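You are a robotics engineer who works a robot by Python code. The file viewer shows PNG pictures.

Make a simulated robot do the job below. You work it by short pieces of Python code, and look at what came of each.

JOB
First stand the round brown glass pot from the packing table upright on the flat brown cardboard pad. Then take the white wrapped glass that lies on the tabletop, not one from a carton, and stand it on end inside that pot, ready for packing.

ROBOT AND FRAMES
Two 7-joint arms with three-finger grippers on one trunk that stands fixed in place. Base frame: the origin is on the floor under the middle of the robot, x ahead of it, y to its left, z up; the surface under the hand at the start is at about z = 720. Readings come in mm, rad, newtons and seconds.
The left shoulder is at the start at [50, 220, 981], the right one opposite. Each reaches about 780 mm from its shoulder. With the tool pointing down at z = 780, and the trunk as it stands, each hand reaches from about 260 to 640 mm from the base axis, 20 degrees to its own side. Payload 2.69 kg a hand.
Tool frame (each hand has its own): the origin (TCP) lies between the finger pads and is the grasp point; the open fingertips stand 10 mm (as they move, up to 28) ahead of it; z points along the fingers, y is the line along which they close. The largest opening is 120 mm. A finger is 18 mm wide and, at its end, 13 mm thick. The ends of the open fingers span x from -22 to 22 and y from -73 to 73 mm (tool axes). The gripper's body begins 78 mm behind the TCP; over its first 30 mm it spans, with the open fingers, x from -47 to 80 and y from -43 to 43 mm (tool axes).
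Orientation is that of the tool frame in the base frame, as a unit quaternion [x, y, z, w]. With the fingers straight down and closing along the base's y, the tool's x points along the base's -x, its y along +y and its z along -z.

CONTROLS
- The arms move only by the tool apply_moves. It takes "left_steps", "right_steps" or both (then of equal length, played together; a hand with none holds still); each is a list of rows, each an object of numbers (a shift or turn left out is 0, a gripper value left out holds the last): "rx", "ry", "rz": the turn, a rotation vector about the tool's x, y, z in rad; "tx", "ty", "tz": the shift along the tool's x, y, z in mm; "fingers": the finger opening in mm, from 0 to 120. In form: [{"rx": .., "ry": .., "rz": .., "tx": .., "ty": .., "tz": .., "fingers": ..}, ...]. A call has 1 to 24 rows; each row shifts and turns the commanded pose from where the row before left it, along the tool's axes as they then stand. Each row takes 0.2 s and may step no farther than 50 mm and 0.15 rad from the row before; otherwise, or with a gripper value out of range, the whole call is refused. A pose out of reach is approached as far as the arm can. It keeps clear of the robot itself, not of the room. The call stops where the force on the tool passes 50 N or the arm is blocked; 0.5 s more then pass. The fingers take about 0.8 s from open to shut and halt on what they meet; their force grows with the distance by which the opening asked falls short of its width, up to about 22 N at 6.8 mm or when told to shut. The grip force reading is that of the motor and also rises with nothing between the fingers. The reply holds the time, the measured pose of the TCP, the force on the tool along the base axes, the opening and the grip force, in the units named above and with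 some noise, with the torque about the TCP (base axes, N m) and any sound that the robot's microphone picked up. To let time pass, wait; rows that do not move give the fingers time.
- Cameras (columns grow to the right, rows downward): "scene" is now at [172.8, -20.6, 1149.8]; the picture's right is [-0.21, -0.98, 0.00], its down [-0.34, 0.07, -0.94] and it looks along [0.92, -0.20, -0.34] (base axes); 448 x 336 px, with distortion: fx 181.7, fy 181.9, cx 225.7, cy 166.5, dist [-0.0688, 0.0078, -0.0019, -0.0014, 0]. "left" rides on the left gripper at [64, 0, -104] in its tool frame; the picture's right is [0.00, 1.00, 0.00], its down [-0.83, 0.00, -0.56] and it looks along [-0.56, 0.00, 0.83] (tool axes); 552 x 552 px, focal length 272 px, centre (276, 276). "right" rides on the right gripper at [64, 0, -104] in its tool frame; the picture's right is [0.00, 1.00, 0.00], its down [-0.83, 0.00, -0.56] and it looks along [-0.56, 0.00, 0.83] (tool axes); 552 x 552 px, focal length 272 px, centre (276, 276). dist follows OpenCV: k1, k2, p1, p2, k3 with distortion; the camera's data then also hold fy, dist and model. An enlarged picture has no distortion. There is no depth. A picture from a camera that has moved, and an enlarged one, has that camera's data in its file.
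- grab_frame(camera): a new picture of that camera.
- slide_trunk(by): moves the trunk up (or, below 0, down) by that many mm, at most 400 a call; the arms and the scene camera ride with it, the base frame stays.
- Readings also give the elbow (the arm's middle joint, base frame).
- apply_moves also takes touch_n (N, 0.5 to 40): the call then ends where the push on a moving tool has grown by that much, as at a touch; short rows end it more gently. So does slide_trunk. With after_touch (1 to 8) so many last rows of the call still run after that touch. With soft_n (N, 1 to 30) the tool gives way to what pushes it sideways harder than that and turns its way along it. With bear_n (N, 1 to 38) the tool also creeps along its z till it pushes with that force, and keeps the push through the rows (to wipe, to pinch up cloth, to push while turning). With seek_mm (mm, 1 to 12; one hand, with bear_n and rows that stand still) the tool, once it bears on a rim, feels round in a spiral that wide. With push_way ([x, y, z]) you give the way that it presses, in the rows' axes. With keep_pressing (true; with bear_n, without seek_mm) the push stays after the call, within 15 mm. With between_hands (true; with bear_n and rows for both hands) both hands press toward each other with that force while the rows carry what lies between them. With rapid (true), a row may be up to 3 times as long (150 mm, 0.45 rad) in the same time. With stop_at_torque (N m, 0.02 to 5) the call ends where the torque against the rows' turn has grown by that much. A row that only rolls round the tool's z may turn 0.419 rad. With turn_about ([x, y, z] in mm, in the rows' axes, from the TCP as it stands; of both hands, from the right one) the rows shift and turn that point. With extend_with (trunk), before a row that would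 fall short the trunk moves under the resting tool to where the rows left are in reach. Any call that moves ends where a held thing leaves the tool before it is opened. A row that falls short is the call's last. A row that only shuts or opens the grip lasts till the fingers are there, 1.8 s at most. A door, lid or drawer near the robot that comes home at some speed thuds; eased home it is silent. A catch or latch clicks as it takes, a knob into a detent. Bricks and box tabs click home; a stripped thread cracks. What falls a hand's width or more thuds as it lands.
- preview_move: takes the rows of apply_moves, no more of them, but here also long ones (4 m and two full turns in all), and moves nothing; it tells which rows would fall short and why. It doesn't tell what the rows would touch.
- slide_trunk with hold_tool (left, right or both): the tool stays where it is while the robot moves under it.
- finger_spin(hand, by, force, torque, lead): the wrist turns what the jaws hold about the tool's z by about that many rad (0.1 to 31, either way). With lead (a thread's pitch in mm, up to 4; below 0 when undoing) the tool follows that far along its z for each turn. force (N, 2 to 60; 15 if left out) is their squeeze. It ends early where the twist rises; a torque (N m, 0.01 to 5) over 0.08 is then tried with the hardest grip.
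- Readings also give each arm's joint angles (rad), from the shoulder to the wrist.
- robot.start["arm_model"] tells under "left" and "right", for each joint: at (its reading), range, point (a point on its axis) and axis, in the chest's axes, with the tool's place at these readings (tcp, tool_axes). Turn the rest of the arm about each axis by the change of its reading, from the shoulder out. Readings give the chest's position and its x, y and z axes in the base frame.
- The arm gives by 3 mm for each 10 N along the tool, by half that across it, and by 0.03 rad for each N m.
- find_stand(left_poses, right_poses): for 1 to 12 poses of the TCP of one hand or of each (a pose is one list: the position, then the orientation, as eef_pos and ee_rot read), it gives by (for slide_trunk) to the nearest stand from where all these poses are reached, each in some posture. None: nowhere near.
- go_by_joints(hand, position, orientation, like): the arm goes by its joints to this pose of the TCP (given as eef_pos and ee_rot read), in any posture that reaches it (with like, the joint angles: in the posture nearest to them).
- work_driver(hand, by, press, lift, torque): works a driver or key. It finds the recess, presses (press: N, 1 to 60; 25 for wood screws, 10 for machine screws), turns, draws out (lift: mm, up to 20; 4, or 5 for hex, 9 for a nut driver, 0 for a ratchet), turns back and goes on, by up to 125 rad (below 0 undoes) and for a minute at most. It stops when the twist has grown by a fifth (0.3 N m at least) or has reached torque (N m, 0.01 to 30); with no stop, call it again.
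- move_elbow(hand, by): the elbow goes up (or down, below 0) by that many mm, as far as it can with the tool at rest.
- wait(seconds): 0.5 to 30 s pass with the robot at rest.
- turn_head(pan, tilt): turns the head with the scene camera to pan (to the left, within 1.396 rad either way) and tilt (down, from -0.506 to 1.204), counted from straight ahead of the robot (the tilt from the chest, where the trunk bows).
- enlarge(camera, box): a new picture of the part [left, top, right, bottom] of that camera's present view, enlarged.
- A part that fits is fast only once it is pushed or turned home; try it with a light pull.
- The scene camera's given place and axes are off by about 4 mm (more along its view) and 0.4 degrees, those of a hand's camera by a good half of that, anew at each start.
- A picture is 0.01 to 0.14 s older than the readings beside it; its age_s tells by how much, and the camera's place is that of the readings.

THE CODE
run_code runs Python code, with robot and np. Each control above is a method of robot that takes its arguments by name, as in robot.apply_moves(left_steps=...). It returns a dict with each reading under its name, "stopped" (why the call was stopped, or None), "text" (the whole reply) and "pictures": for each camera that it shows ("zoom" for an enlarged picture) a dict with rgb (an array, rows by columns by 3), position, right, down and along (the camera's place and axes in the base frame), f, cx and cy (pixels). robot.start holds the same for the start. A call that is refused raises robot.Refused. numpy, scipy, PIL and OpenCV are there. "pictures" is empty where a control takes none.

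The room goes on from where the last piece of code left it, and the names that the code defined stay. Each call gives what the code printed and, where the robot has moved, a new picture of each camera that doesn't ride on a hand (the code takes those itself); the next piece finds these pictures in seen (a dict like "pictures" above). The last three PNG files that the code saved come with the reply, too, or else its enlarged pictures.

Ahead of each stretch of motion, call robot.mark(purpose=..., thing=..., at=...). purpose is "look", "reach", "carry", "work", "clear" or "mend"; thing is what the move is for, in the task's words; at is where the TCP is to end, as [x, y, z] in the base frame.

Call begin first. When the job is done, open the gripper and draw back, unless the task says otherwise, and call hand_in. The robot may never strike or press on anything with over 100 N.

Request:
begin()

```text
The code runs in /workdir/runs/start0.
clock: 0.0
left_eef_pos: [281.7, -1.7, 1110.8]
left_ee_rot: [0.0, 1.0, 0.0, -0.001]
left_contact_force: [0.2, 0.5, 0.2]
left_ft_torque: [0.04, 0.02, -0.01]
left_width: 120.1
left_gripper_force: 0.1
left_joint angles: [2.96, 0.155, 1.634, 1.342, -0.661, -1.916, 1.389]
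left_elbow: [220.7, 234.7, 1218.3]
right_eef_pos: [385.5, -318.4, 1120.8]
right_ee_rot: [0.0, 1.0, 0.0, 0.0]
right_contact_force: [0.5, -1.0, -0.1]
right_ft_torque: [0.03, -0.01, 0.0]
right_width: 120.1
right_gripper_force: 0.0
right_joint angles: [2.96, -0.34, -1.337, 1.152, 0.777, -2.011, -0.888]
right_elbow: [222.0, -149.0, 1205.1]
trunk travel left (down, up): [-352.0, 86.0]
chest position: [30.7, 0.5, 990.0]
chest axes: [[0.9024, -0.0002, -0.4308], [0.0002, 1.0, 0.0], [0.4308, -0.0001, 0.9024]]
head pan, tilt: [-0.209, 0.351]
at 0 s; pictures: scene
```

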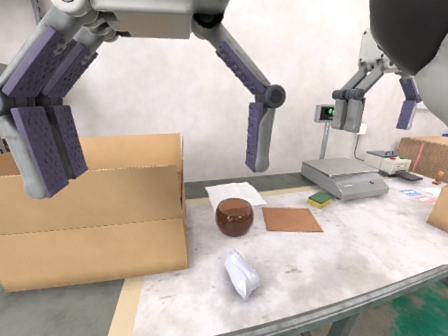

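```python
from PIL import Image
import json
print(robot.start.keys())
print(robot.start['arm_model'])
def info(p): return {k:(np.round(v,4).tolist() if k!='rgb' and not isinstance(v,str) else None) for k,v in p.items()}
s=robot.grab_frame(camera='scene')['pictures']; print(info(s['scene']))
S0=s['scene']
z=robot.enlarge(camera='scene',box=[180,160,350,310])['pictures']['zoom']; print(info(z), z['rgb'].shape); Z0=z
Image.fromarray(z['rgb']).save('z.png')
l=robot.grab_frame(camera='left')['pictures']['left']; r=robot.grab_frame(camera='right')['pictures']['right']
L0,R0=l,r
print(info(l),info(r))
Image.fromarray(l['rgb']).save('l.png');Image.fromarray(r['rgb']).save('r.png')
```

```text
dict_keys(['stopped', 'text', 'clock', 'left_eef_pos', 'left_ee_rot', 'left_contact_force', 'left_ft_torque', 'left_width', 'left_gripper_force', 'left_joint angles', 'left_elbow', 'right_eef_pos', 'right_ee_rot', 'right_contact_force', 'right_ft_torque', 'right_width', 'right_gripper_force', 'right_joint angles', 'right_elbow', 'trunk travel left (down, up)', 'chest position', 'chest axes', 'head pan, tilt', 'pictures', 'arm_model'])
{'left': {'at': [2.96008, 0.15568, 1.6345, 1.34233, -0.66148, -1.91655, 1.38981], 'range': [[-1.15192, 2.96706], [-0.40143, 2.56563], [-2.56563, 2.56563], [0.03491, 2.51327], [-2.86234, 2.86234], [-2.00713, 2.00713], [-3.00197, 3.00197]], 'point': [[20.0, 154.2, 0.0], [20.0, 220.2, 0.0], [35.6, 233.8, 84.9], [70.9, 237.4, 287.6], [76.6, 168.5, 346.0], [77.9, -0.7, 415.3], [101.6, -0.7, 365.7]], 'axis': [[0.0, -1.0, 0.0], [-0.9836, 0.0, 0.1805], [-0.1783, -0.155, -0.9717], [0.9834, -0.0628, -0.1704], [-0.0066, 0.9252, -0.3794], [-0.8875, -0.1803, -0.4241], [-0.4313, 0.0006, 0.9022]], 'slides': [False, False, False, False, False, False, False], 'tcp': [172.9, -0.8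, 216.5], 'tool_axes': [[-0.9022, -0.0003, -0.4313], [0.0, 1.0, -0.0006], [0.4313, -0.0006, -0.9022]]}, 'right': {'at': [2.96008, -0.34051, -1.3371, 1.15227, 0.77667, -2.0101, -0.88785], 'range': [[-1.15192, 2.96706], [-0.40143, 2.56563], [-2.56563, 2.56563], [0.03491, 2.51327], [-2.86234, 2.86234], [-2.00713, 2.00713], [-3.00197, 3.00197]], 'point': [[20.0, -154.2, 0.0], [20.0, -220.2, 0.0], [34.9, -191.1, 81.0], [77.7, -148.9, 277.8], [107.3, -190.1, 352.9], [167.7, -318.5, 468.1], [191.5, -318.5, 418.5]], 'axis': [[0.0, -1.0, 0.0], [0.9836, 0.0, -0.1806], [0.1702, 0.334, 0.9271], [0.9429, 0.2182, -0.2517], [0.3309, -0.702, 0.6306], [-0.6999, -0.6308, -0.3351], [0.4322, -0.0005, -0.9018]], 'slides': [False, False, False, False, False, False, False], 'tcp': [263.0, -318.6, 269.4], 'tool_axes': [[-0.9018, 0.0003, -0.4322], [0.0005, 1.0, -0.0004], [0.4322, -0.0005, -0.9018]]}}
{'position': [172.8, -20.6, 1149.8], 'right': [-0.2079, -0.9781, 0.0], 'down': [-0.3354, 0.0713, -0.9394], 'along': [0.9188, -0.1953, -0.3429], 'f': 181.7, 'cx': 225.7, 'cy': 166.5, 'fy': 181.9, 'dist': [-0.0688, 0.0078, -0.0019, -0.0014, 0.0], 'model': None, 'age_s': 0.042, 'rgb': None}
{'position': [172.8, -20.6, 1149.8], 'right': [-0.2079, -0.9781, 0.0], 'down': [-0.3354, 0.0713, -0.9394], 'along': [0.9188, -0.1953, -0.3429], 'f': 370.6, 'cx': 134.3, 'cy': 13.3, 'age_s': 0.042, 'rgb': None} (333, 448, 3)
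{'position': [216.6, -0.6, 1215.4], 'right': [0.0043, 1.0, -0.0014], 'down': [0.8309, -0.0028, 0.5564], 'along': [0.5564, -0.0035, -0.8309], 'f': 272.1, 'cx': 276.0, 'cy': 276.0, 'age_s': 0.022, 'rgb': None} {'position': [322.1, -318.9, 1222.2], 'right': [-0.005, 1.0, 0.0014], 'down': [0.8304, 0.0033, 0.5573], 'along': [0.5573, 0.004, -0.8304], 'f': 272.1, 'cx': 276.0, 'cy': 276.0, 'age_s': 0.025, 'rgb': None}
at 0 s; pictures: z.png, l.png, r.png
```

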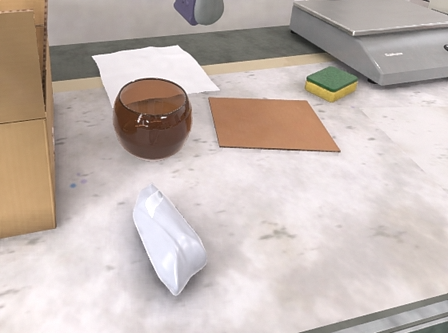

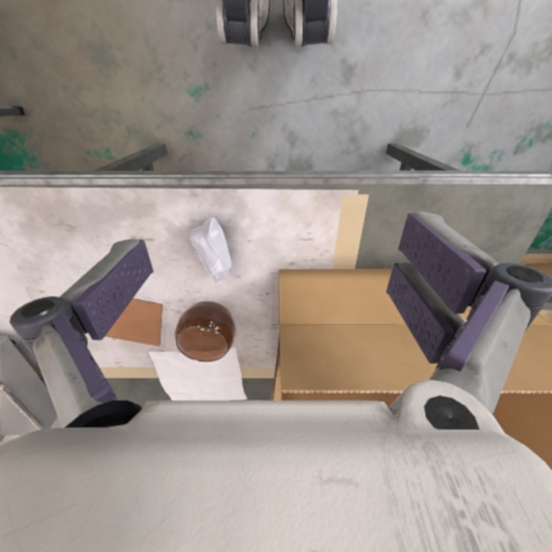

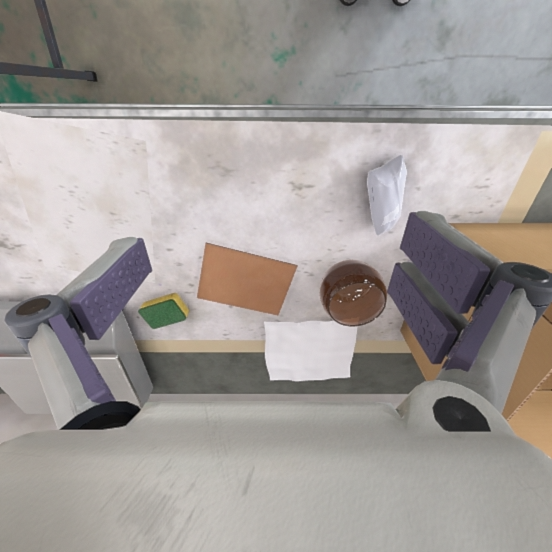

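```python
def zoom(cam,box,name,sc=2):
    z=robot.enlarge(camera=cam,box=box)['pictures']['zoom']
    im=Image.fromarray(z['rgb']); im=im.resize((im.width*sc,im.height*sc),Image.LANCZOS); im.save(name); z['sc']=sc
    print(name,z['rgb'].shape)
    return z
ZS=zoom('scene',[205,190,265,245],'zs.png')
ZL=zoom('left',[160,285,252,377],'zl.png')
ZR=zoom('right',[308,247,400,339],'zr.png')
```

```text
zs.png (333, 448, 3)
zl.png (552, 552, 3)
zr.png (552, 552, 3)
at 0 s; pictures: zs.png, zl.png, zr.png
```

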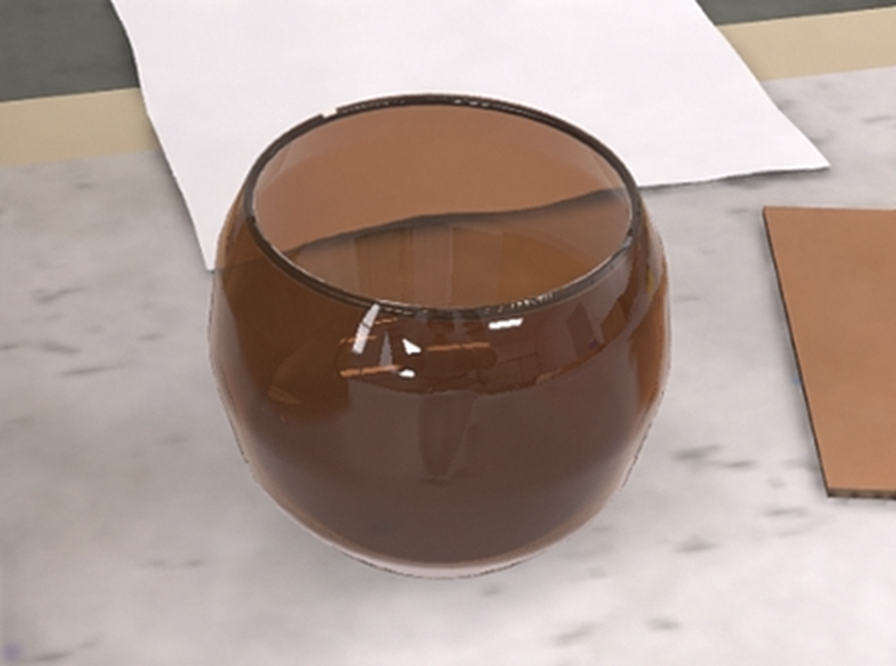

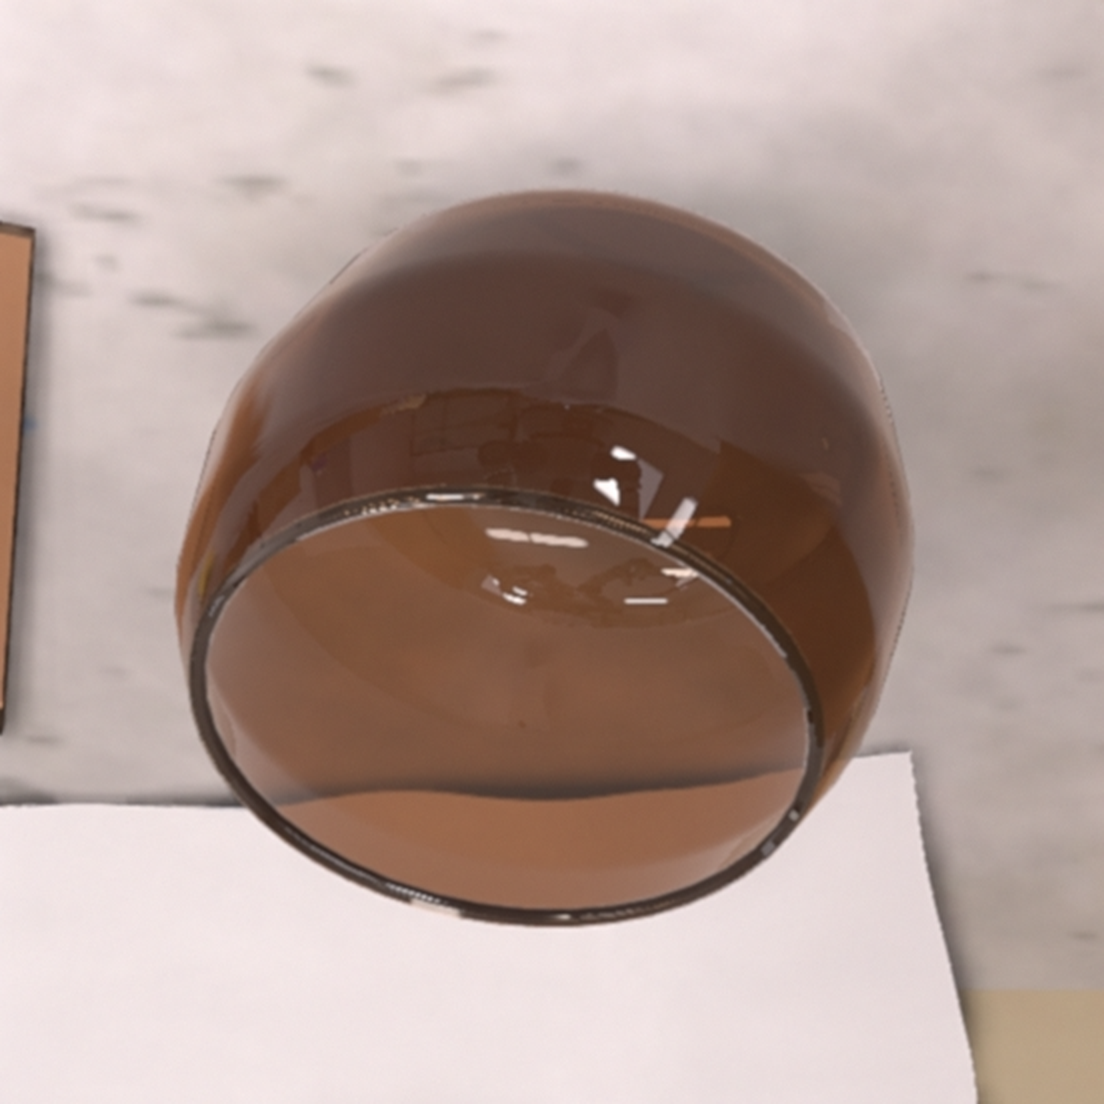

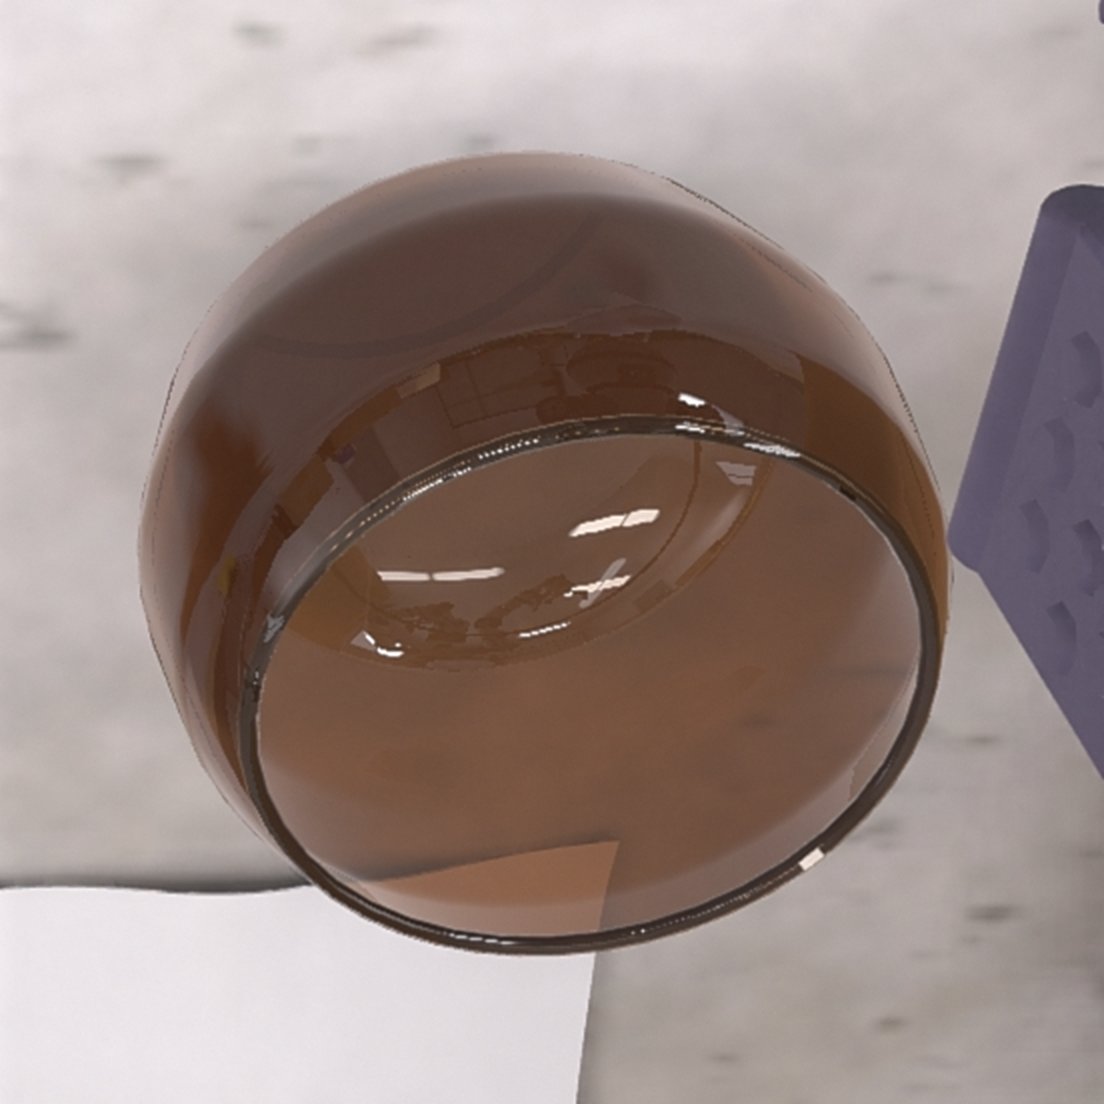

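```python
from scipy.optimize import least_squares
from scipy.spatial.transform import Rotation as Rot
import cv2
def ray(p,u,v):
    sc=p.get('sc',1)
    u=(u+.5)/sc-.5 if False else u/sc; v=v/sc
    if 'dist' in p:
        K=np.array([[p['f'],0,p['cx']],[0,p['fy'],p['cy']],[0,0,1]])
        x,y=cv2.undistortPoints(np.array([[[u,v]]],float),K,np.array(p['dist']))[0,0]
    else: x=(u-p['cx'])/p['f'];y=(v-p['cy'])/p['f']
    d=np.array(p['along'])+x*np.array(p['right'])+y*np.array(p['down'])
    return np.array(p['position'],float),d/np.linalg.norm(d)
def onz(p,u,v,z):
    o,d=ray(p,u,v); return o+d*(z-o[2])/d[2]
def tri(*obs):
    A=np.zeros((3,3));b=np.zeros(3);rs=[ray(*o) for o in obs]
    for o,d in rs:
        M=np.eye(3)-np.outer(d,d);A+=M;b+=M@o
    X=np.linalg.solve(A,b)
    return X.round(1),[round(float(np.linalg.norm(np.cross(X-o,d))),1) for o,d in rs]
def proj(p,X):
    d=np.array(X,float)-np.array(p['position']); z=d@np.array(p['along'])
    return np.array([p['cx']+p['f']*(d@np.array(p['right']))/z,p['cy']+p['f']*(d@np.array(p['down']))/z]).T*p.get('sc',1)
rim=[(ZS,[(243,205),(440,94),(642,210),(440,320),(330,108),(560,303),(310,287),(560,123)]),
(ZL,[(190,680),(460,487),(825,740),(560,926),(300,858),(770,860),(700,548),(270,535)]),
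(ZR,[(238,730),(650,417),(942,630),(540,955),(815,869),(330,900),(400,487),(850,482)])]
def res(x):
    return [np.linalg.norm(onz(p,u,v,x[2])[:2]-x[:2])-x[3] for p,pts in rim for u,v in pts]
f=least_squares(res,[680,-150,800,50]);print(f.x,np.round(f.fun,1))
print('paper corner',tri((ZS,208,270),(ZL,911,753),(ZR,618,841)))
print('pad', tri((ZS,829,493),(ZL,34,232),(R0,297,265)), tri((ZS,764,208),(ZL,4,722),(R0,280,315)))
GS=zoom('scene',[208,245,278,303],'zs.png')
GL=zoom('left',[166,203,258,295],'zl.png')
GR=zoom('right',[341,149,433,241],'zr.png')
```

```text
[ 657.15627043 -158.29801649  824.98698858   55.47812958] [ 3.8  7.2 -6.  -5.5  9.5 -7.4 -1.7  0.2 -1.6  6.8  1.  -7.6 -5.2 -2.8
  7.4  4.3  4.1  1.5 -4.8 -2.  -4.1  1.8  3.9 -2.8]
paper corner (array([ 777.4, -109. ,  725.9]), [6.4, 4.2, 2.6])
pad (array([ 630.5, -268.4,  724.5]), [8.4, 5.0, 4.0]) (array([ 765.4, -304. ,  730.6]), [7.8, 6.8, 2.3])
zs.png (333, 448, 3)
zl.png (552, 552, 3)
zr.png (552, 552, 3)
at 0 s; pictures: zs.png, zl.png, zr.png
```

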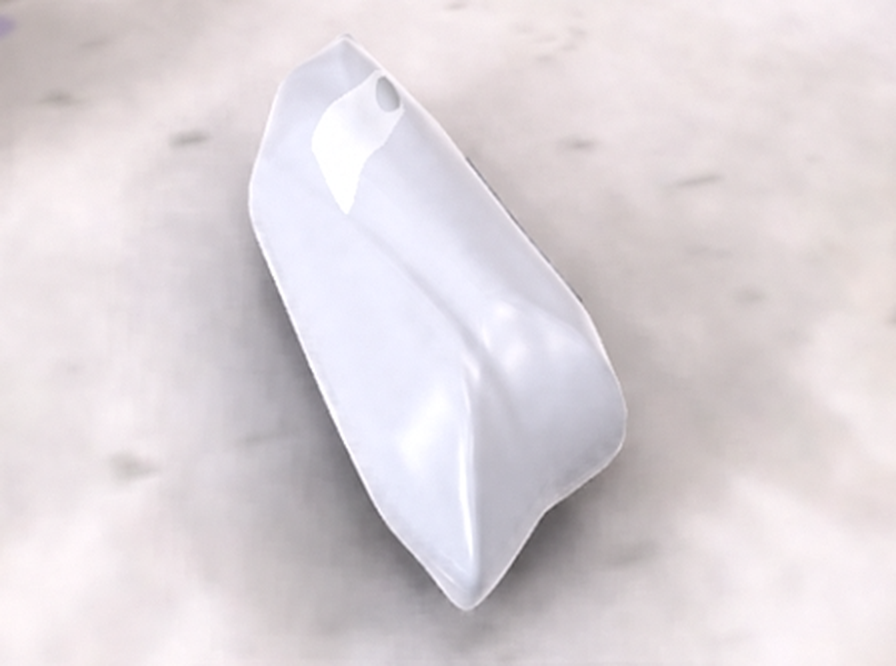

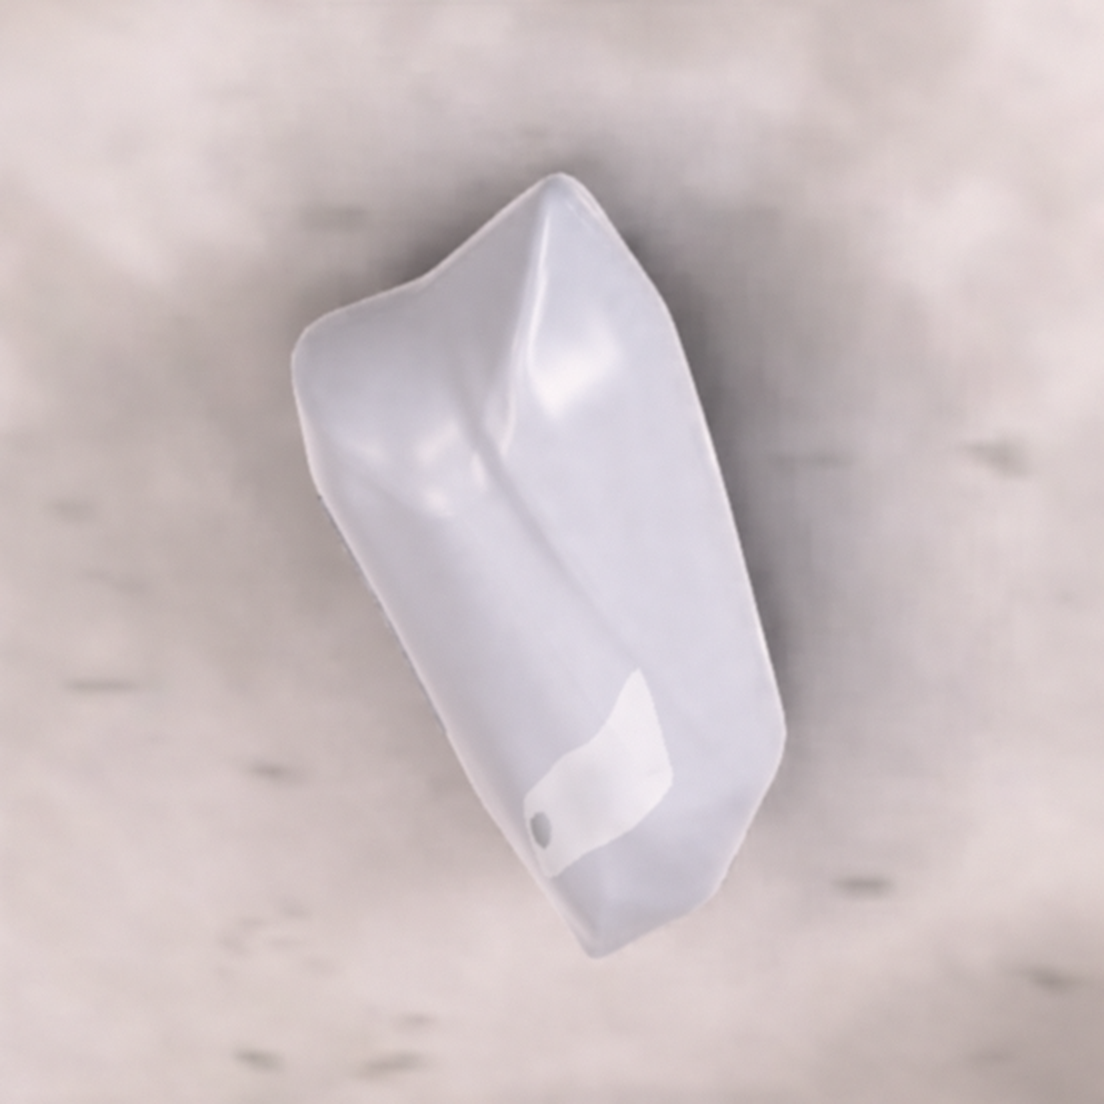

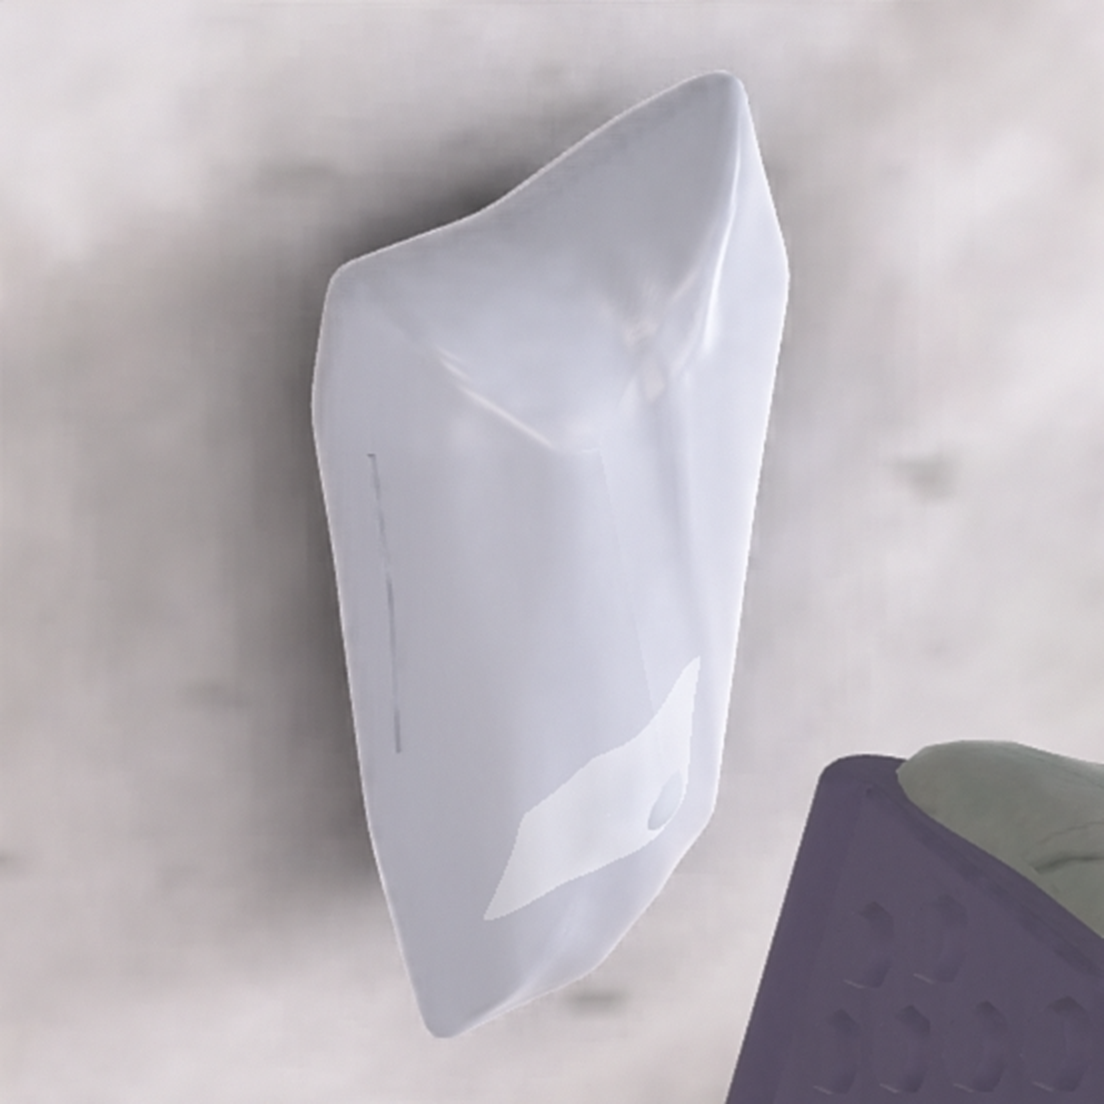

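```python
for n,o in dict(neartip=((GS,467,610),(GL,558,173),(GR,725,72)),rc=((GS,622,440),(GL,300,340),(GR,335,272)),fartip=((GS,346,35),(GL,596,957),(GR,440,1036)),tape=((GS,346,212),(GL,640,668),(GR,698,658)),dot=((GS,387,94),(GL,541,830),(GR,666,800)),sp1=((GS,189,138),(GL,864,885),(GR,595,997)),sp2=((GS,133,465),(GL,1000,457),(GR,925,472))).items(): print(n,tri(*o),tri(*o[1:]))
A=zoom('scene',[185,175,345,305],'zs.png')
B=zoom('left',[100,195,290,385],'zl.png')
C=zoom('right',[180,130,430,380],'zr.png')
def ortho(p,z,x0=380,x1=900,y0=-520,y1=0,k=2):
    xs=np.arange(x1,x0,-1/k);ys=np.arange(y1,y0,-1/k)
    X,Y=np.meshgrid(xs,ys,indexing='ij');P=np.stack([X.ravel(),Y.ravel(),np.full(X.size,z)],1)
    uv=proj(p,P)/p.get('sc',1)-.5
    return cv2.remap(p['rgb'],uv[:,0].reshape(X.shape).astype('f4'),uv[:,1].reshape(X.shape).astype('f4'),cv2.INTER_CUBIC)
for p,n in((A,'zs'),(B,'zl'),(C,'zr')): Image.fromarray(ortho(p,720)).save(n+'.png')
```

```text
neartip (array([ 404. , -115.4,  755.4]), [6.8, 4.8, 2.8]) (array([ 402.4, -116.1,  749.6]), [1.2, 1.2])
rc (array([ 432. , -160.2,  751.1]), [7.5, 4.1, 4.0]) (array([ 430.4, -161.6,  745. ]), [0.1, 0.1])
fartip (array([ 540.9, -126.3,  763.7]), [7.2, 4.7, 3.4]) (array([ 541.1, -127. ,  756.7]), [0.8, 0.8])
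tape (array([ 475.9, -108.8,  778.6]), [7.3, 5.1, 3.3]) (array([ 475.6, -109. ,  771. ]), [1.0, 1.0])
dot (array([ 487.2, -120.2,  802.9]), [4.8, 2.6, 2.6]) (array([ 486.7, -120.8,  798.9]), [0.1, 0.1])
sp1 (array([551.9, -86.1, 725.6]), [7.4, 4.7, 3.6]) (array([552.3, -86.4, 717.8]), [0.7, 0.7])
sp2 (array([465.5, -57.1, 726.3]), [7.5, 5.0, 3.8]) (array([465.3, -56.3, 717.2]), [0.5, 0.5])
zs.png (333, 448, 3)
zl.png (552, 552, 3)
zr.png (552, 552, 3)
at 0 s; pictures: zs.png, zl.png, zr.png
```

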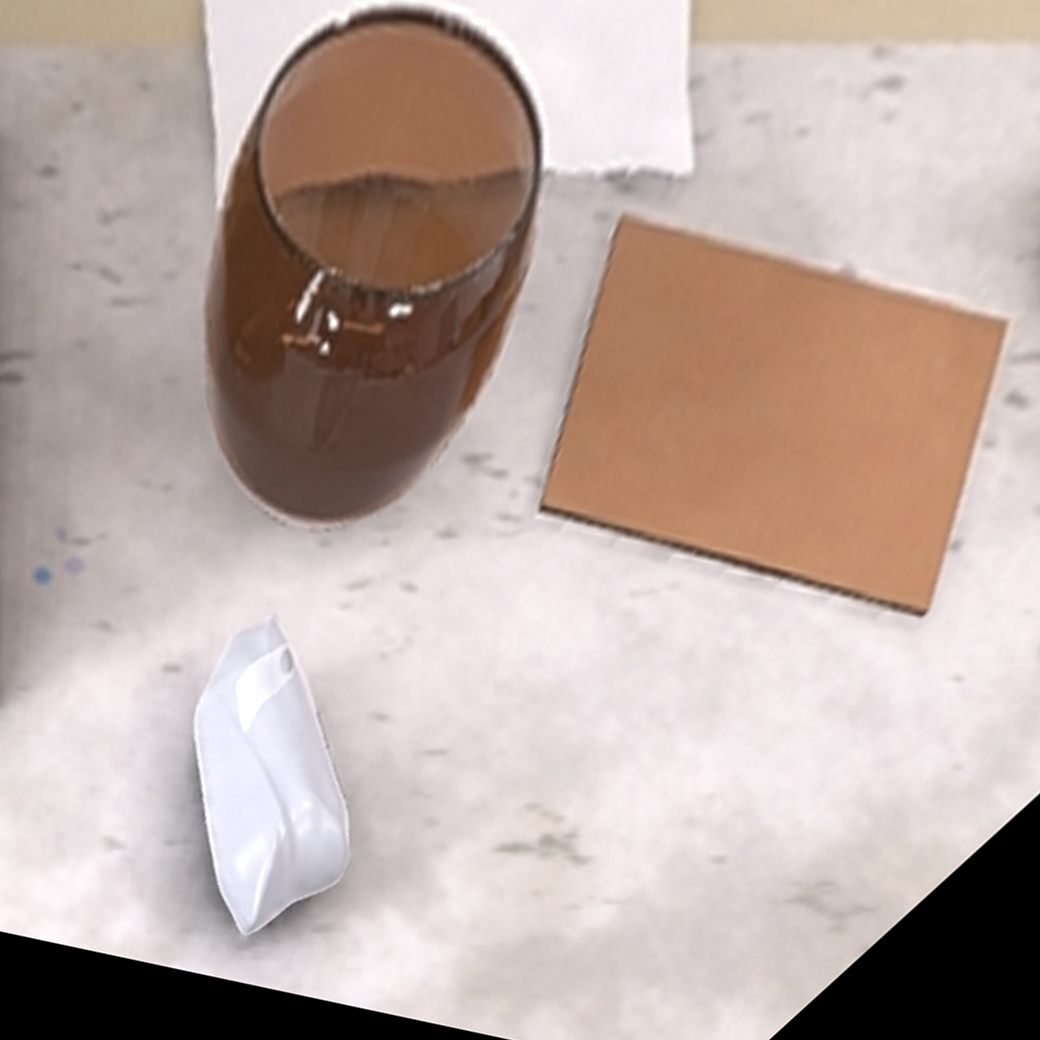

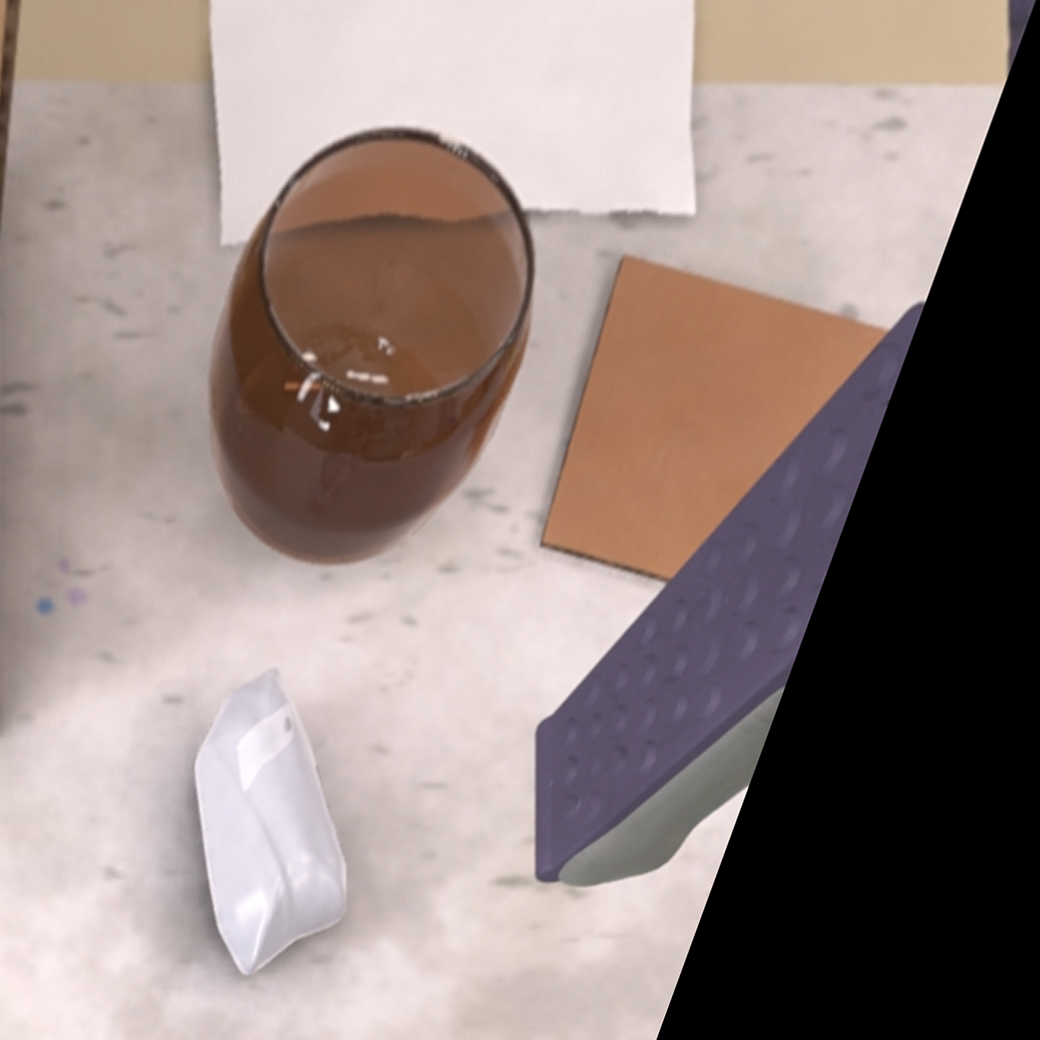

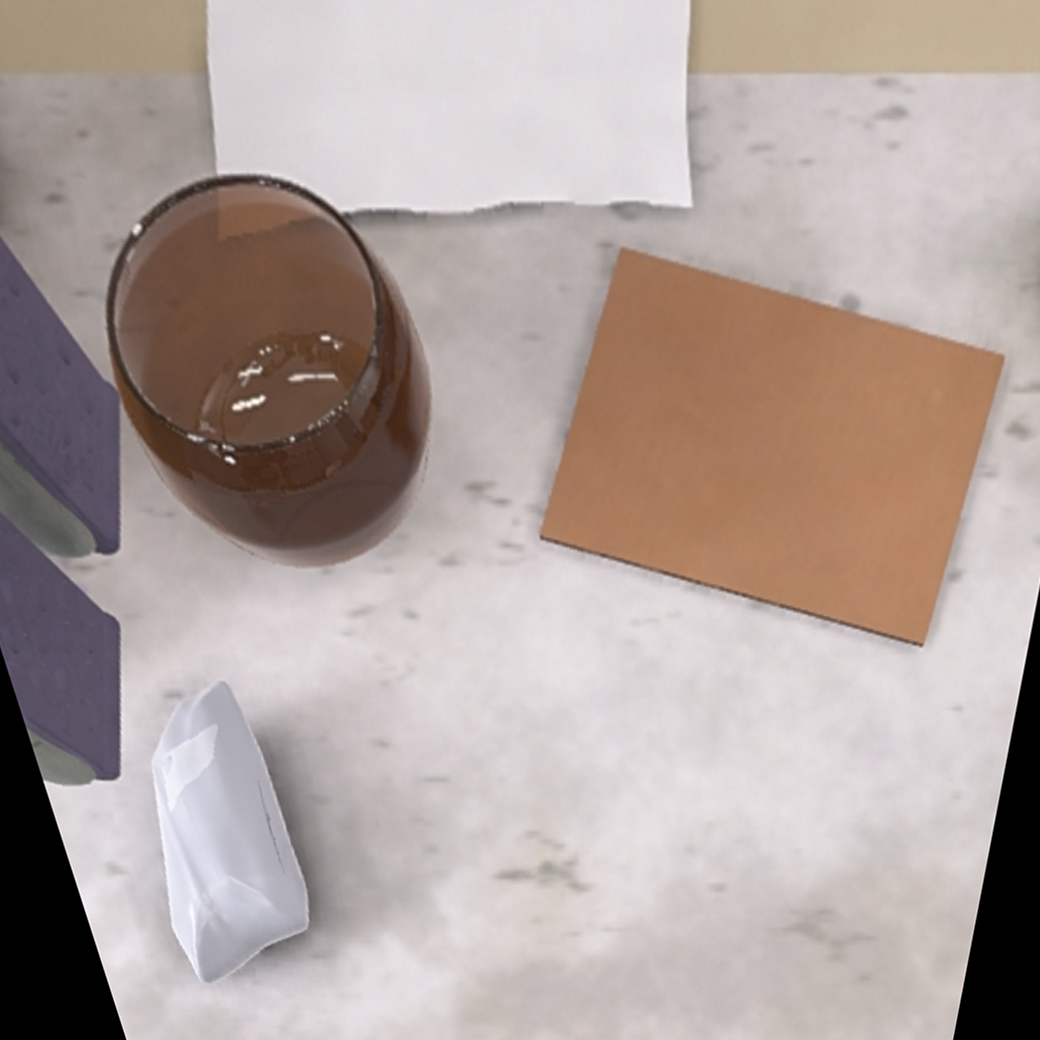

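```python
def o2w(u,v): return np.array([900-v/2,-u/2,720.])
M=[[(48,171),(54,204),(53,198)],[(888,82),(893,123),(891,114)],[(171,667),(173,698),(175,693)],[(113,844),(115,873),(116,869)],[(483,460),(478,494),(481,487)],[(446,533),(448,567),(450,561)],[(379,717),(381,750),(382,744)],[(433,752),(433,785),(434,778)],[(513,847),(513,881),(514,874)],[(1016,399),None,(1019,429)],[(718,860),None,(718,887)],[(77,106),(84,141),(83,133)]]
cams=[A,B,C]
obs=[]
for i,m in enumerate(M):
    for c,uv in enumerate(m):
        if uv: d=o2w(*uv)-np.array(cams[c]['position']); obs.append((i,c,d/np.linalg.norm(d)))
nT=len(M)
free=[((GS,467,606),(GL,558,177),(GR,725,77)),((GS,346,37),(GL,596,953),(GR,440,1032)),((GS,346,212),(GL,640,668),(GR,698,658))]
for j,m in enumerate(free):
    for c,o in enumerate(m): obs.append((nT+j,c,ray(*o)[1]))
X0=[o2w(*m[2]) for m in M]+[tri(*m)[0] for m in free]
sp=[5,2.5,2.5];sr=np.radians([.4,.22,.22])
def res(x):
    cp=x[:18].reshape(3,6);zt=x[18];X=x[19:].reshape(-1,3);r=[]
    for i,c,d in obs:
        o=np.array(cams[c]['position'])+cp[c,:3];dd=Rot.from_rotvec(cp[c,3:]).apply(d)
        r+=list(np.cross(X[i]-o,dd)/0.5)
    for c in range(3): r+=list(cp[c,:3]/sp[c])+list(cp[c,3:]/sr[c])
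    r+=list((X[:nT,2]-zt)/.2)+[(zt-720)/3]
    return r
f=least_squares(res,np.r_[np.zeros(18),720,np.ravel(X0)]);cp=f.x[:18].reshape(3,6);print(cp.round(4),f.x[18],f.cost,f.x[19:].reshape(-1,3)[nT:].round(1))
def fix(p,c):
    q=dict(p);R=Rot.from_rotvec(cp[c,3:]);q['position']=np.array(p['position'])+cp[c,:3]
    for k in('right','down','along'):q[k]=R.apply(p[k])
    return q
rimf=[(fix(p,c),pts) for c,(p,pts) in enumerate(rim)]
g=least_squares(lambda x:[np.linalg.norm(onz(p,u,v,x[2])[:2]-x[:2])-x[3] for p,pts in rimf for u,v in pts],[680,-150,800,50]);print('rim',g.x,np.round(g.fun,1))
RIM=g.x
Cf=fix(C,2)
pc=[onz(Cf,*proj(C,o2w(*uv)),f.x[18]+3) for uv in [(621,248),(1004,356),(923,643),(541,536)]];print(np.round(pc,1),np.mean(pc,0))
# silhouette -> profile
sil=[(0,[(208,330),(215,400),(245,470),(300,530),(370,567),(440,579),(520,563),(590,520),(640,450),(671,340),(664,265),(222,250)]),
(1,[(175,590),(190,500),(215,425),(260,350),(350,260),(450,207),(570,188),(700,215),(800,280),(875,370),(913,530),(900,640),(860,755)]),
(2,[(138,550),(150,470),(180,365),(260,255),(400,175),(530,151),(670,178),(800,258),(880,350),(935,490),(949,580),(160,670),(215,785)])]
for z in range(718,826,6):
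    print(z,[round(min(np.linalg.norm(onz(rimf[c][0],u,v,z)[:2]-RIM[:2]) for u,v in pts),1) for c,pts in sil])
```

```text
[[-1.00228e+01  1.06100e+00 -1.54310e+00 -7.00000e-04  1.10000e-03
  -5.70000e-03]
 [ 2.07230e+00 -1.07790e+00 -2.36900e-01  3.00000e-04 -1.00000e-03
   2.10000e-03]
 [ 4.33400e-01  8.12500e-01  1.23500e-01  4.00000e-04  1.40000e-03
  -7.00000e-04]] 720.7187879478416 26.99245564226799 [[ 403.3 -115.7  751.6]
 [ 540.2 -126.8  759.6]
 [ 475.4 -109.2  774.7]]
rim [ 662.28374169 -159.26680084  816.98240104   56.27754578] [-0.9  1.  -0.4  0.5  1.6  0.7 -0.5 -1.4 -0.7  0.4 -0.7 -0.5  1.1 -0.1
  1.2  0.4 -0.3  0.1 -0.4 -0.5  0.7 -0.1  0.  -1.1]
[[ 772.  -309.9  723.7]
 [ 718.3 -499.7  723.7]
 [ 576.1 -459.5  723.7]
 [ 629.3 -270.1  723.7]] [ 673.93954733 -384.77480348  723.71878795]
718 [np.float64(38.3), np.float64(39.3), np.float64(43.1)]
724 [np.float64(44.5), np.float64(44.4), np.float64(47.0)]
730 [np.float64(50.2), np.float64(49.3), np.float64(51.0)]
736 [np.float64(54.4), np.float64(53.4), np.float64(54.9)]
742 [np.float64(58.5), np.float64(57.8), np.float64(58.3)]
748 [np.float64(60.2), np.float64(60.8), np.float64(60.7)]
754 [np.float64(62.1), np.float64(63.7), np.float64(61.9)]
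760 [np.float64(64.7), np.float64(64.4), np.float64(63.4)]
766 [np.float64(66.9), np.float64(64.9), np.float64(65.1)]
772 [np.float64(66.2), np.float64(66.0), np.float64(65.9)]
778 [np.float64(65.9), np.float64(65.9), np.float64(66.0)]
784 [np.float64(66.4), np.float64(65.4), np.float64(65.6)]
790 [np.float64(64.1), np.float64(65.3), np.float64(64.3)]
796 [np.float64(62.2), np.float64(64.5), np.float64(63.2)]
802 [np.float64(61.5), np.float64(62.8), np.float64(61.9)]
808 [np.float64(62.1), np.float64(61.8), np.float64(60.1)]
814 [np.float64(63.9), np.float64(61.6), np.float64(58.8)]
820 [np.float64(66.9), np.float64(62.2), np.float64(58.0)]
at 0 s; pictures: none, as the robot has not moved
```

```python
Gf=[fix(GS,0),fix(GL,1),fix(GR,2)]
poly=[[(346,34),(385,70),(440,125),(520,230),(590,315),(620,380),(627,425),(615,458),(545,513),(485,598),(467,611),(450,600),(385,520),(320,395),(250,220),(252,180),(280,85),(295,68)],
[(558,172),(580,182),(665,300),(715,450),(786,730),(780,770),(720,890),(690,912),(600,958),(585,950),(470,780),(400,640),(315,485),(292,370),(298,338),(325,316),(425,277),(540,180)],
[(725,70),(742,82),(790,275),(755,520),(715,810),(600,968),(445,1038),(425,1028),(372,840),(340,620),(312,410),(328,285),(345,263),(490,207),(620,115),(700,75)]]
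from matplotlib.path import Path
xs=np.arange(390,570,1.5);ys=np.arange(-190,-70,1.5);zs=np.arange(719,810,1.5)
P=np.stack(np.meshgrid(xs,ys,zs,indexing='ij'),-1).reshape(-1,3)
ok=np.ones(len(P),bool)
for p,pl in zip(Gf,poly): ok&=Path(pl).contains_points(proj(p,P))
V=ok.reshape(len(xs),len(ys),len(zs))
import matplotlib; matplotlib.use('Agg'); import matplotlib.pyplot as plt
fig,ax=plt.subplots(3,4,figsize=(14,9))
for a,x in zip(ax.ravel(),range(410,560,15)):
    a.imshow(V[np.argmin(abs(xs-x))].T,origin='lower',extent=[ys[0],ys[-1],zs[0],zs[-1]]);a.set_title(x)
ax[2,2].imshow(V.any(1).T,origin='lower',extent=[xs[0],xs[-1],zs[0],zs[-1]])
ax[2,3].imshow(V.any(2).T,origin='lower',extent=[xs[0],xs[-1],ys[0],ys[-1]])
plt.savefig('h.png')
print(tri((Gf[0],500,305),(Gf[1],440,512),(Gf[2],570,452)), tri((Gf[0],470,365),(Gf[1],503,445),(Gf[2],690,360)),tri((Gf[0],283,80),(Gf[1],712,897),(Gf[2],598,968)),tri((Gf[0],250,205),(Gf[1],786,740),(Gf[2],715,812)),tri((Gf[0],385,520),(Gf[1],665,300),(Gf[2],790,275)))
```

```text
Traceback (most recent call last):
  File "code6", line 6, in <module>
    from matplotlib.path import Path
ModuleNotFoundError: No module named 'matplotlib'
at 0 s; pictures: none, as the robot has not moved
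```

```python
xs=np.arange(390,570,1.5);ys=np.arange(-190,-70,1.5);zs=np.arange(720,810,1.5)
P=np.stack(np.meshgrid(xs,ys,zs,indexing='ij'),-1).reshape(-1,3)
def inside(p,pl,P):
    m=np.zeros((1200,1200),'u1');cv2.fillPoly(m,[np.array(pl,'i4')],1)
    uv=np.clip(proj(p,P).round().astype(int),0,1199);return m[uv[:,1],uv[:,0]]>0
ok=np.ones(len(P),bool)
for p,pl in zip(Gf,poly): ok&=inside(p,pl,P)
V=ok.reshape(len(xs),len(ys),len(zs))
tiles=[]
for x in range(405,555,13):
    s=V[np.argmin(abs(xs-x))];t=cv2.resize((s.T[::-1]*200+30).astype('u1'),None,fx=3,fy=3,interpolation=0);t[0]=255;t[:,0]=255
    cv2.putText(t,str(x),(5,15),0,.5,255);tiles.append(t)
    if s.any(): print(x,ys[s.any(1)][[0,-1]],zs[s.any(0)][[0,-1]], [ (ys[s[:,k]][[0,-1]].tolist() if s[:,k].any() else None) for k in (10,18,26)])
Image.fromarray(np.vstack([np.hstack(tiles[i*4:i*4+4]) for i in range(3)])).save('h.png')
print(tri((Gf[0],500,305),(Gf[1],440,512),(Gf[2],570,452)), tri((Gf[0],470,365),(Gf[1],503,445),(Gf[2],690,360)),tri((Gf[0],283,80),(Gf[1],712,897),(Gf[2],598,968)),tri((Gf[0],250,205),(Gf[1],786,740),(Gf[2],715,812)),tri((Gf[0],385,520),(Gf[1],665,300),(Gf[2],790,275)))
```

```text
405 [-140.5 -113.5] [747.  808.5] [None, [-118.0, -118.0], [-121.0, -116.5]]
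418 [-151. -106.] [724.5 808.5] [[-130.0, -115.0], [-136.0, -109.0], [-142.0, -109.0]]
431 [-160.  -101.5] [720.  808.5] [[-149.5, -109.0], [-158.5, -104.5], [-158.5, -103.0]]
444 [-161.5 -100. ] [720.  808.5] [[-157.0, -106.0], [-160.0, -101.5], [-158.5, -101.5]]
457 [-158.5  -97. ] [720.  808.5] [[-154.0, -103.0], [-157.0, -98.5], [-157.0, -100.0]]
470 [-155.5  -95.5] [720.  808.5] [[-151.0, -100.0], [-154.0, -97.0], [-152.5, -98.5]]
483 [-151.  -94.] [720.  808.5] [[-146.5, -98.5], [-149.5, -95.5], [-148.0, -97.0]]
496 [-146.5  -92.5] [720. 801.] [[-142.0, -97.0], [-145.0, -94.0], [-145.0, -95.5]]
509 [-142.  -94.] [720. 792.] [[-137.5, -95.5], [-140.5, -95.5], [-140.5, -97.0]]
522 [-136.   -98.5] [720. 780.] [[-133.0, -98.5], [-134.5, -100.0], [-136.0, -103.0]]
535 [-130.  -104.5] [720. 765.] [[-125.5, -106.0], [-128.5, -107.5], [-130.0, -116.5]]
548 [-121.  -110.5] [720.  742.5] [[-121.0, -115.0], None, None]
(array([ 446. , -135.2,  776.5]), [1.2, 0.7, 0.6]) (array([ 433.1, -123.5,  779. ]), [1.9, 1.2, 0.9]) (array([ 528. , -106. ,  761.5]), [1.0, 1.1, 0.2]) (array([504.2, -91.7, 751.5]), [1.7, 1.4, 3.0]) (array([ 425. , -102.5,  751.9]), [3.1, 1.5, 4.5])
at 0 s; pictures: h.png
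```

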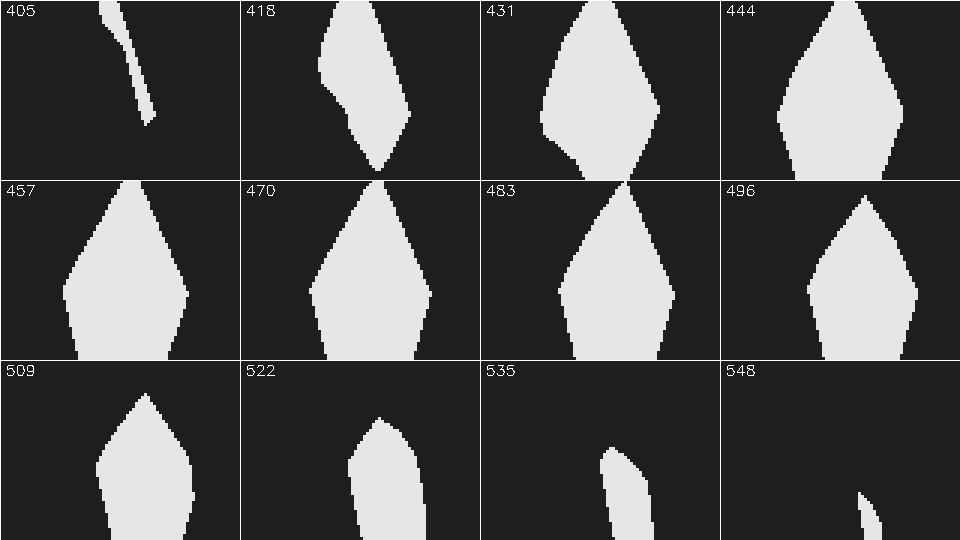

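```python
from scipy.spatial.transform import Slerp
Rz=lambda a:Rot.from_euler('z',a,degrees=True);Ry=lambda a:Rot.from_euler('y',a,degrees=True);Rx=lambda a:Rot.from_euler('x',a,degrees=True)
DOWN=Rot.from_quat([0,1,0,0])
last=robot.start
def pose(r=None):
    r=r or last; return np.array(r['right_eef_pos'],float),Rot.from_quat(r['right_ee_rot'])
def rows_of(poses,start):
    p,R=start;out=[]
    for q in poses:
        t=R.inv().apply(np.array(q[0])-p);r=(R.inv()*q[1]).as_rotvec()
        d=dict(tx=t[0],ty=t[1],tz=t[2],rx=r[0],ry=r[1],rz=r[2])
        if len(q)>2 and q[2] is not None:d['fingers']=q[2]
        out.append({k:float(v) for k,v in d.items()});p,R=np.array(q[0],float),q[1]
    return out
def potgrasp(c,psi,zr,pitch=30,roll=12):
    R=Rz(psi)*Rx(roll)*Ry(-pitch)*DOWN
    return np.array([c[0],c[1],zr-10])+Rz(psi).apply([2,58,0]),R
pg,Rg=potgrasp(RIM[:2],3,817);pp,Rp=potgrasp([674,-385],-12,820)
print(pg,Rg.as_matrix().round(2),pp)
zax=lambda R:R.apply([0,0,1])
Rgl=Rz(10)*Ry(-45)*DOWN; pgl=np.array([472,-124.5,750])+Rz(10).apply([-30,0,0])-6*zax(Rgl)
for sgn in(1,-1):
    Rm=Rz(0)*Ry(-45)*DOWN*Rz(90*sgn);Rf=Rz(-15)*Ry(-45)*DOWN*Rz(180*sgn)
    seq=[(pg-75*zax(Rg),Rg),(pg,Rg),(pg+[0,0,35],Rg),(pp+[0,0,35],Rp),(pp,Rp),(pp-75*zax(Rp),Rp),(pgl-80*zax(Rgl)+[30,0,30],Rgl),(pgl,Rgl),(pgl+[0,0,60],Rgl),([540,-250,900],Rm),([670,-384,950],Rf),([670,-384,835],Rf),(np.array([670,-384,835])-120*zax(Rf),Rf)]
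    r=robot.preview_move(right_steps=rows_of(seq,pose()));print(sgn,r)
```

```text
[ 661.2455153  -101.24161591  807.        ] [[-0.87 -0.05  0.49]
 [ 0.06  0.98  0.21]
 [-0.49  0.21 -0.85]] [ 688.01517327 -328.68326254  810.        ]
1 {'stopped': None, 'text': 'right hand would fall short: row 1, 7, 8, 9, 10, 11 (row 1: joint 1, 2 at its end (1 is at the shoulder); short by 342.0 mm and 0.489 rad; another posture of the arm reaches the last pose; with extend_with the robot looks for a place from which the rows are in reach)', 'right hand would fall short': 'row 1, 7, 8, 9, 10, 11 (row 1: joint 1, 2 at its end (1 is at the shoulder); short by 342.0 mm and 0.489 rad; another posture of the arm reaches the last pose; with extend_with the robot looks for a place from which the rows are in reach)', 'pictures': {}}
-1 {'stopped': None, 'text': 'right hand would fall short: row 1, 7, 8, 9, 10, 11, 13 (row 1: joint 1, 2 at its end (1 is at the shoulder); short by 342.0 mm and 0.489 rad; another posture of the arm reaches the last pose; with extend_with the robot looks for a place from which the rows are in reach)', 'right hand would fall short': 'row 1, 7, 8, 9, 10, 11, 13 (row 1: joint 1, 2 at its end (1 is at the shoulder); short by 342.0 mm and 0.489 rad; another posture of the arm reaches the last pose; with extend_with the robot looks for a place from which the rows are in reach)', 'pictures': {}}
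at 0 s; pictures: scene
```

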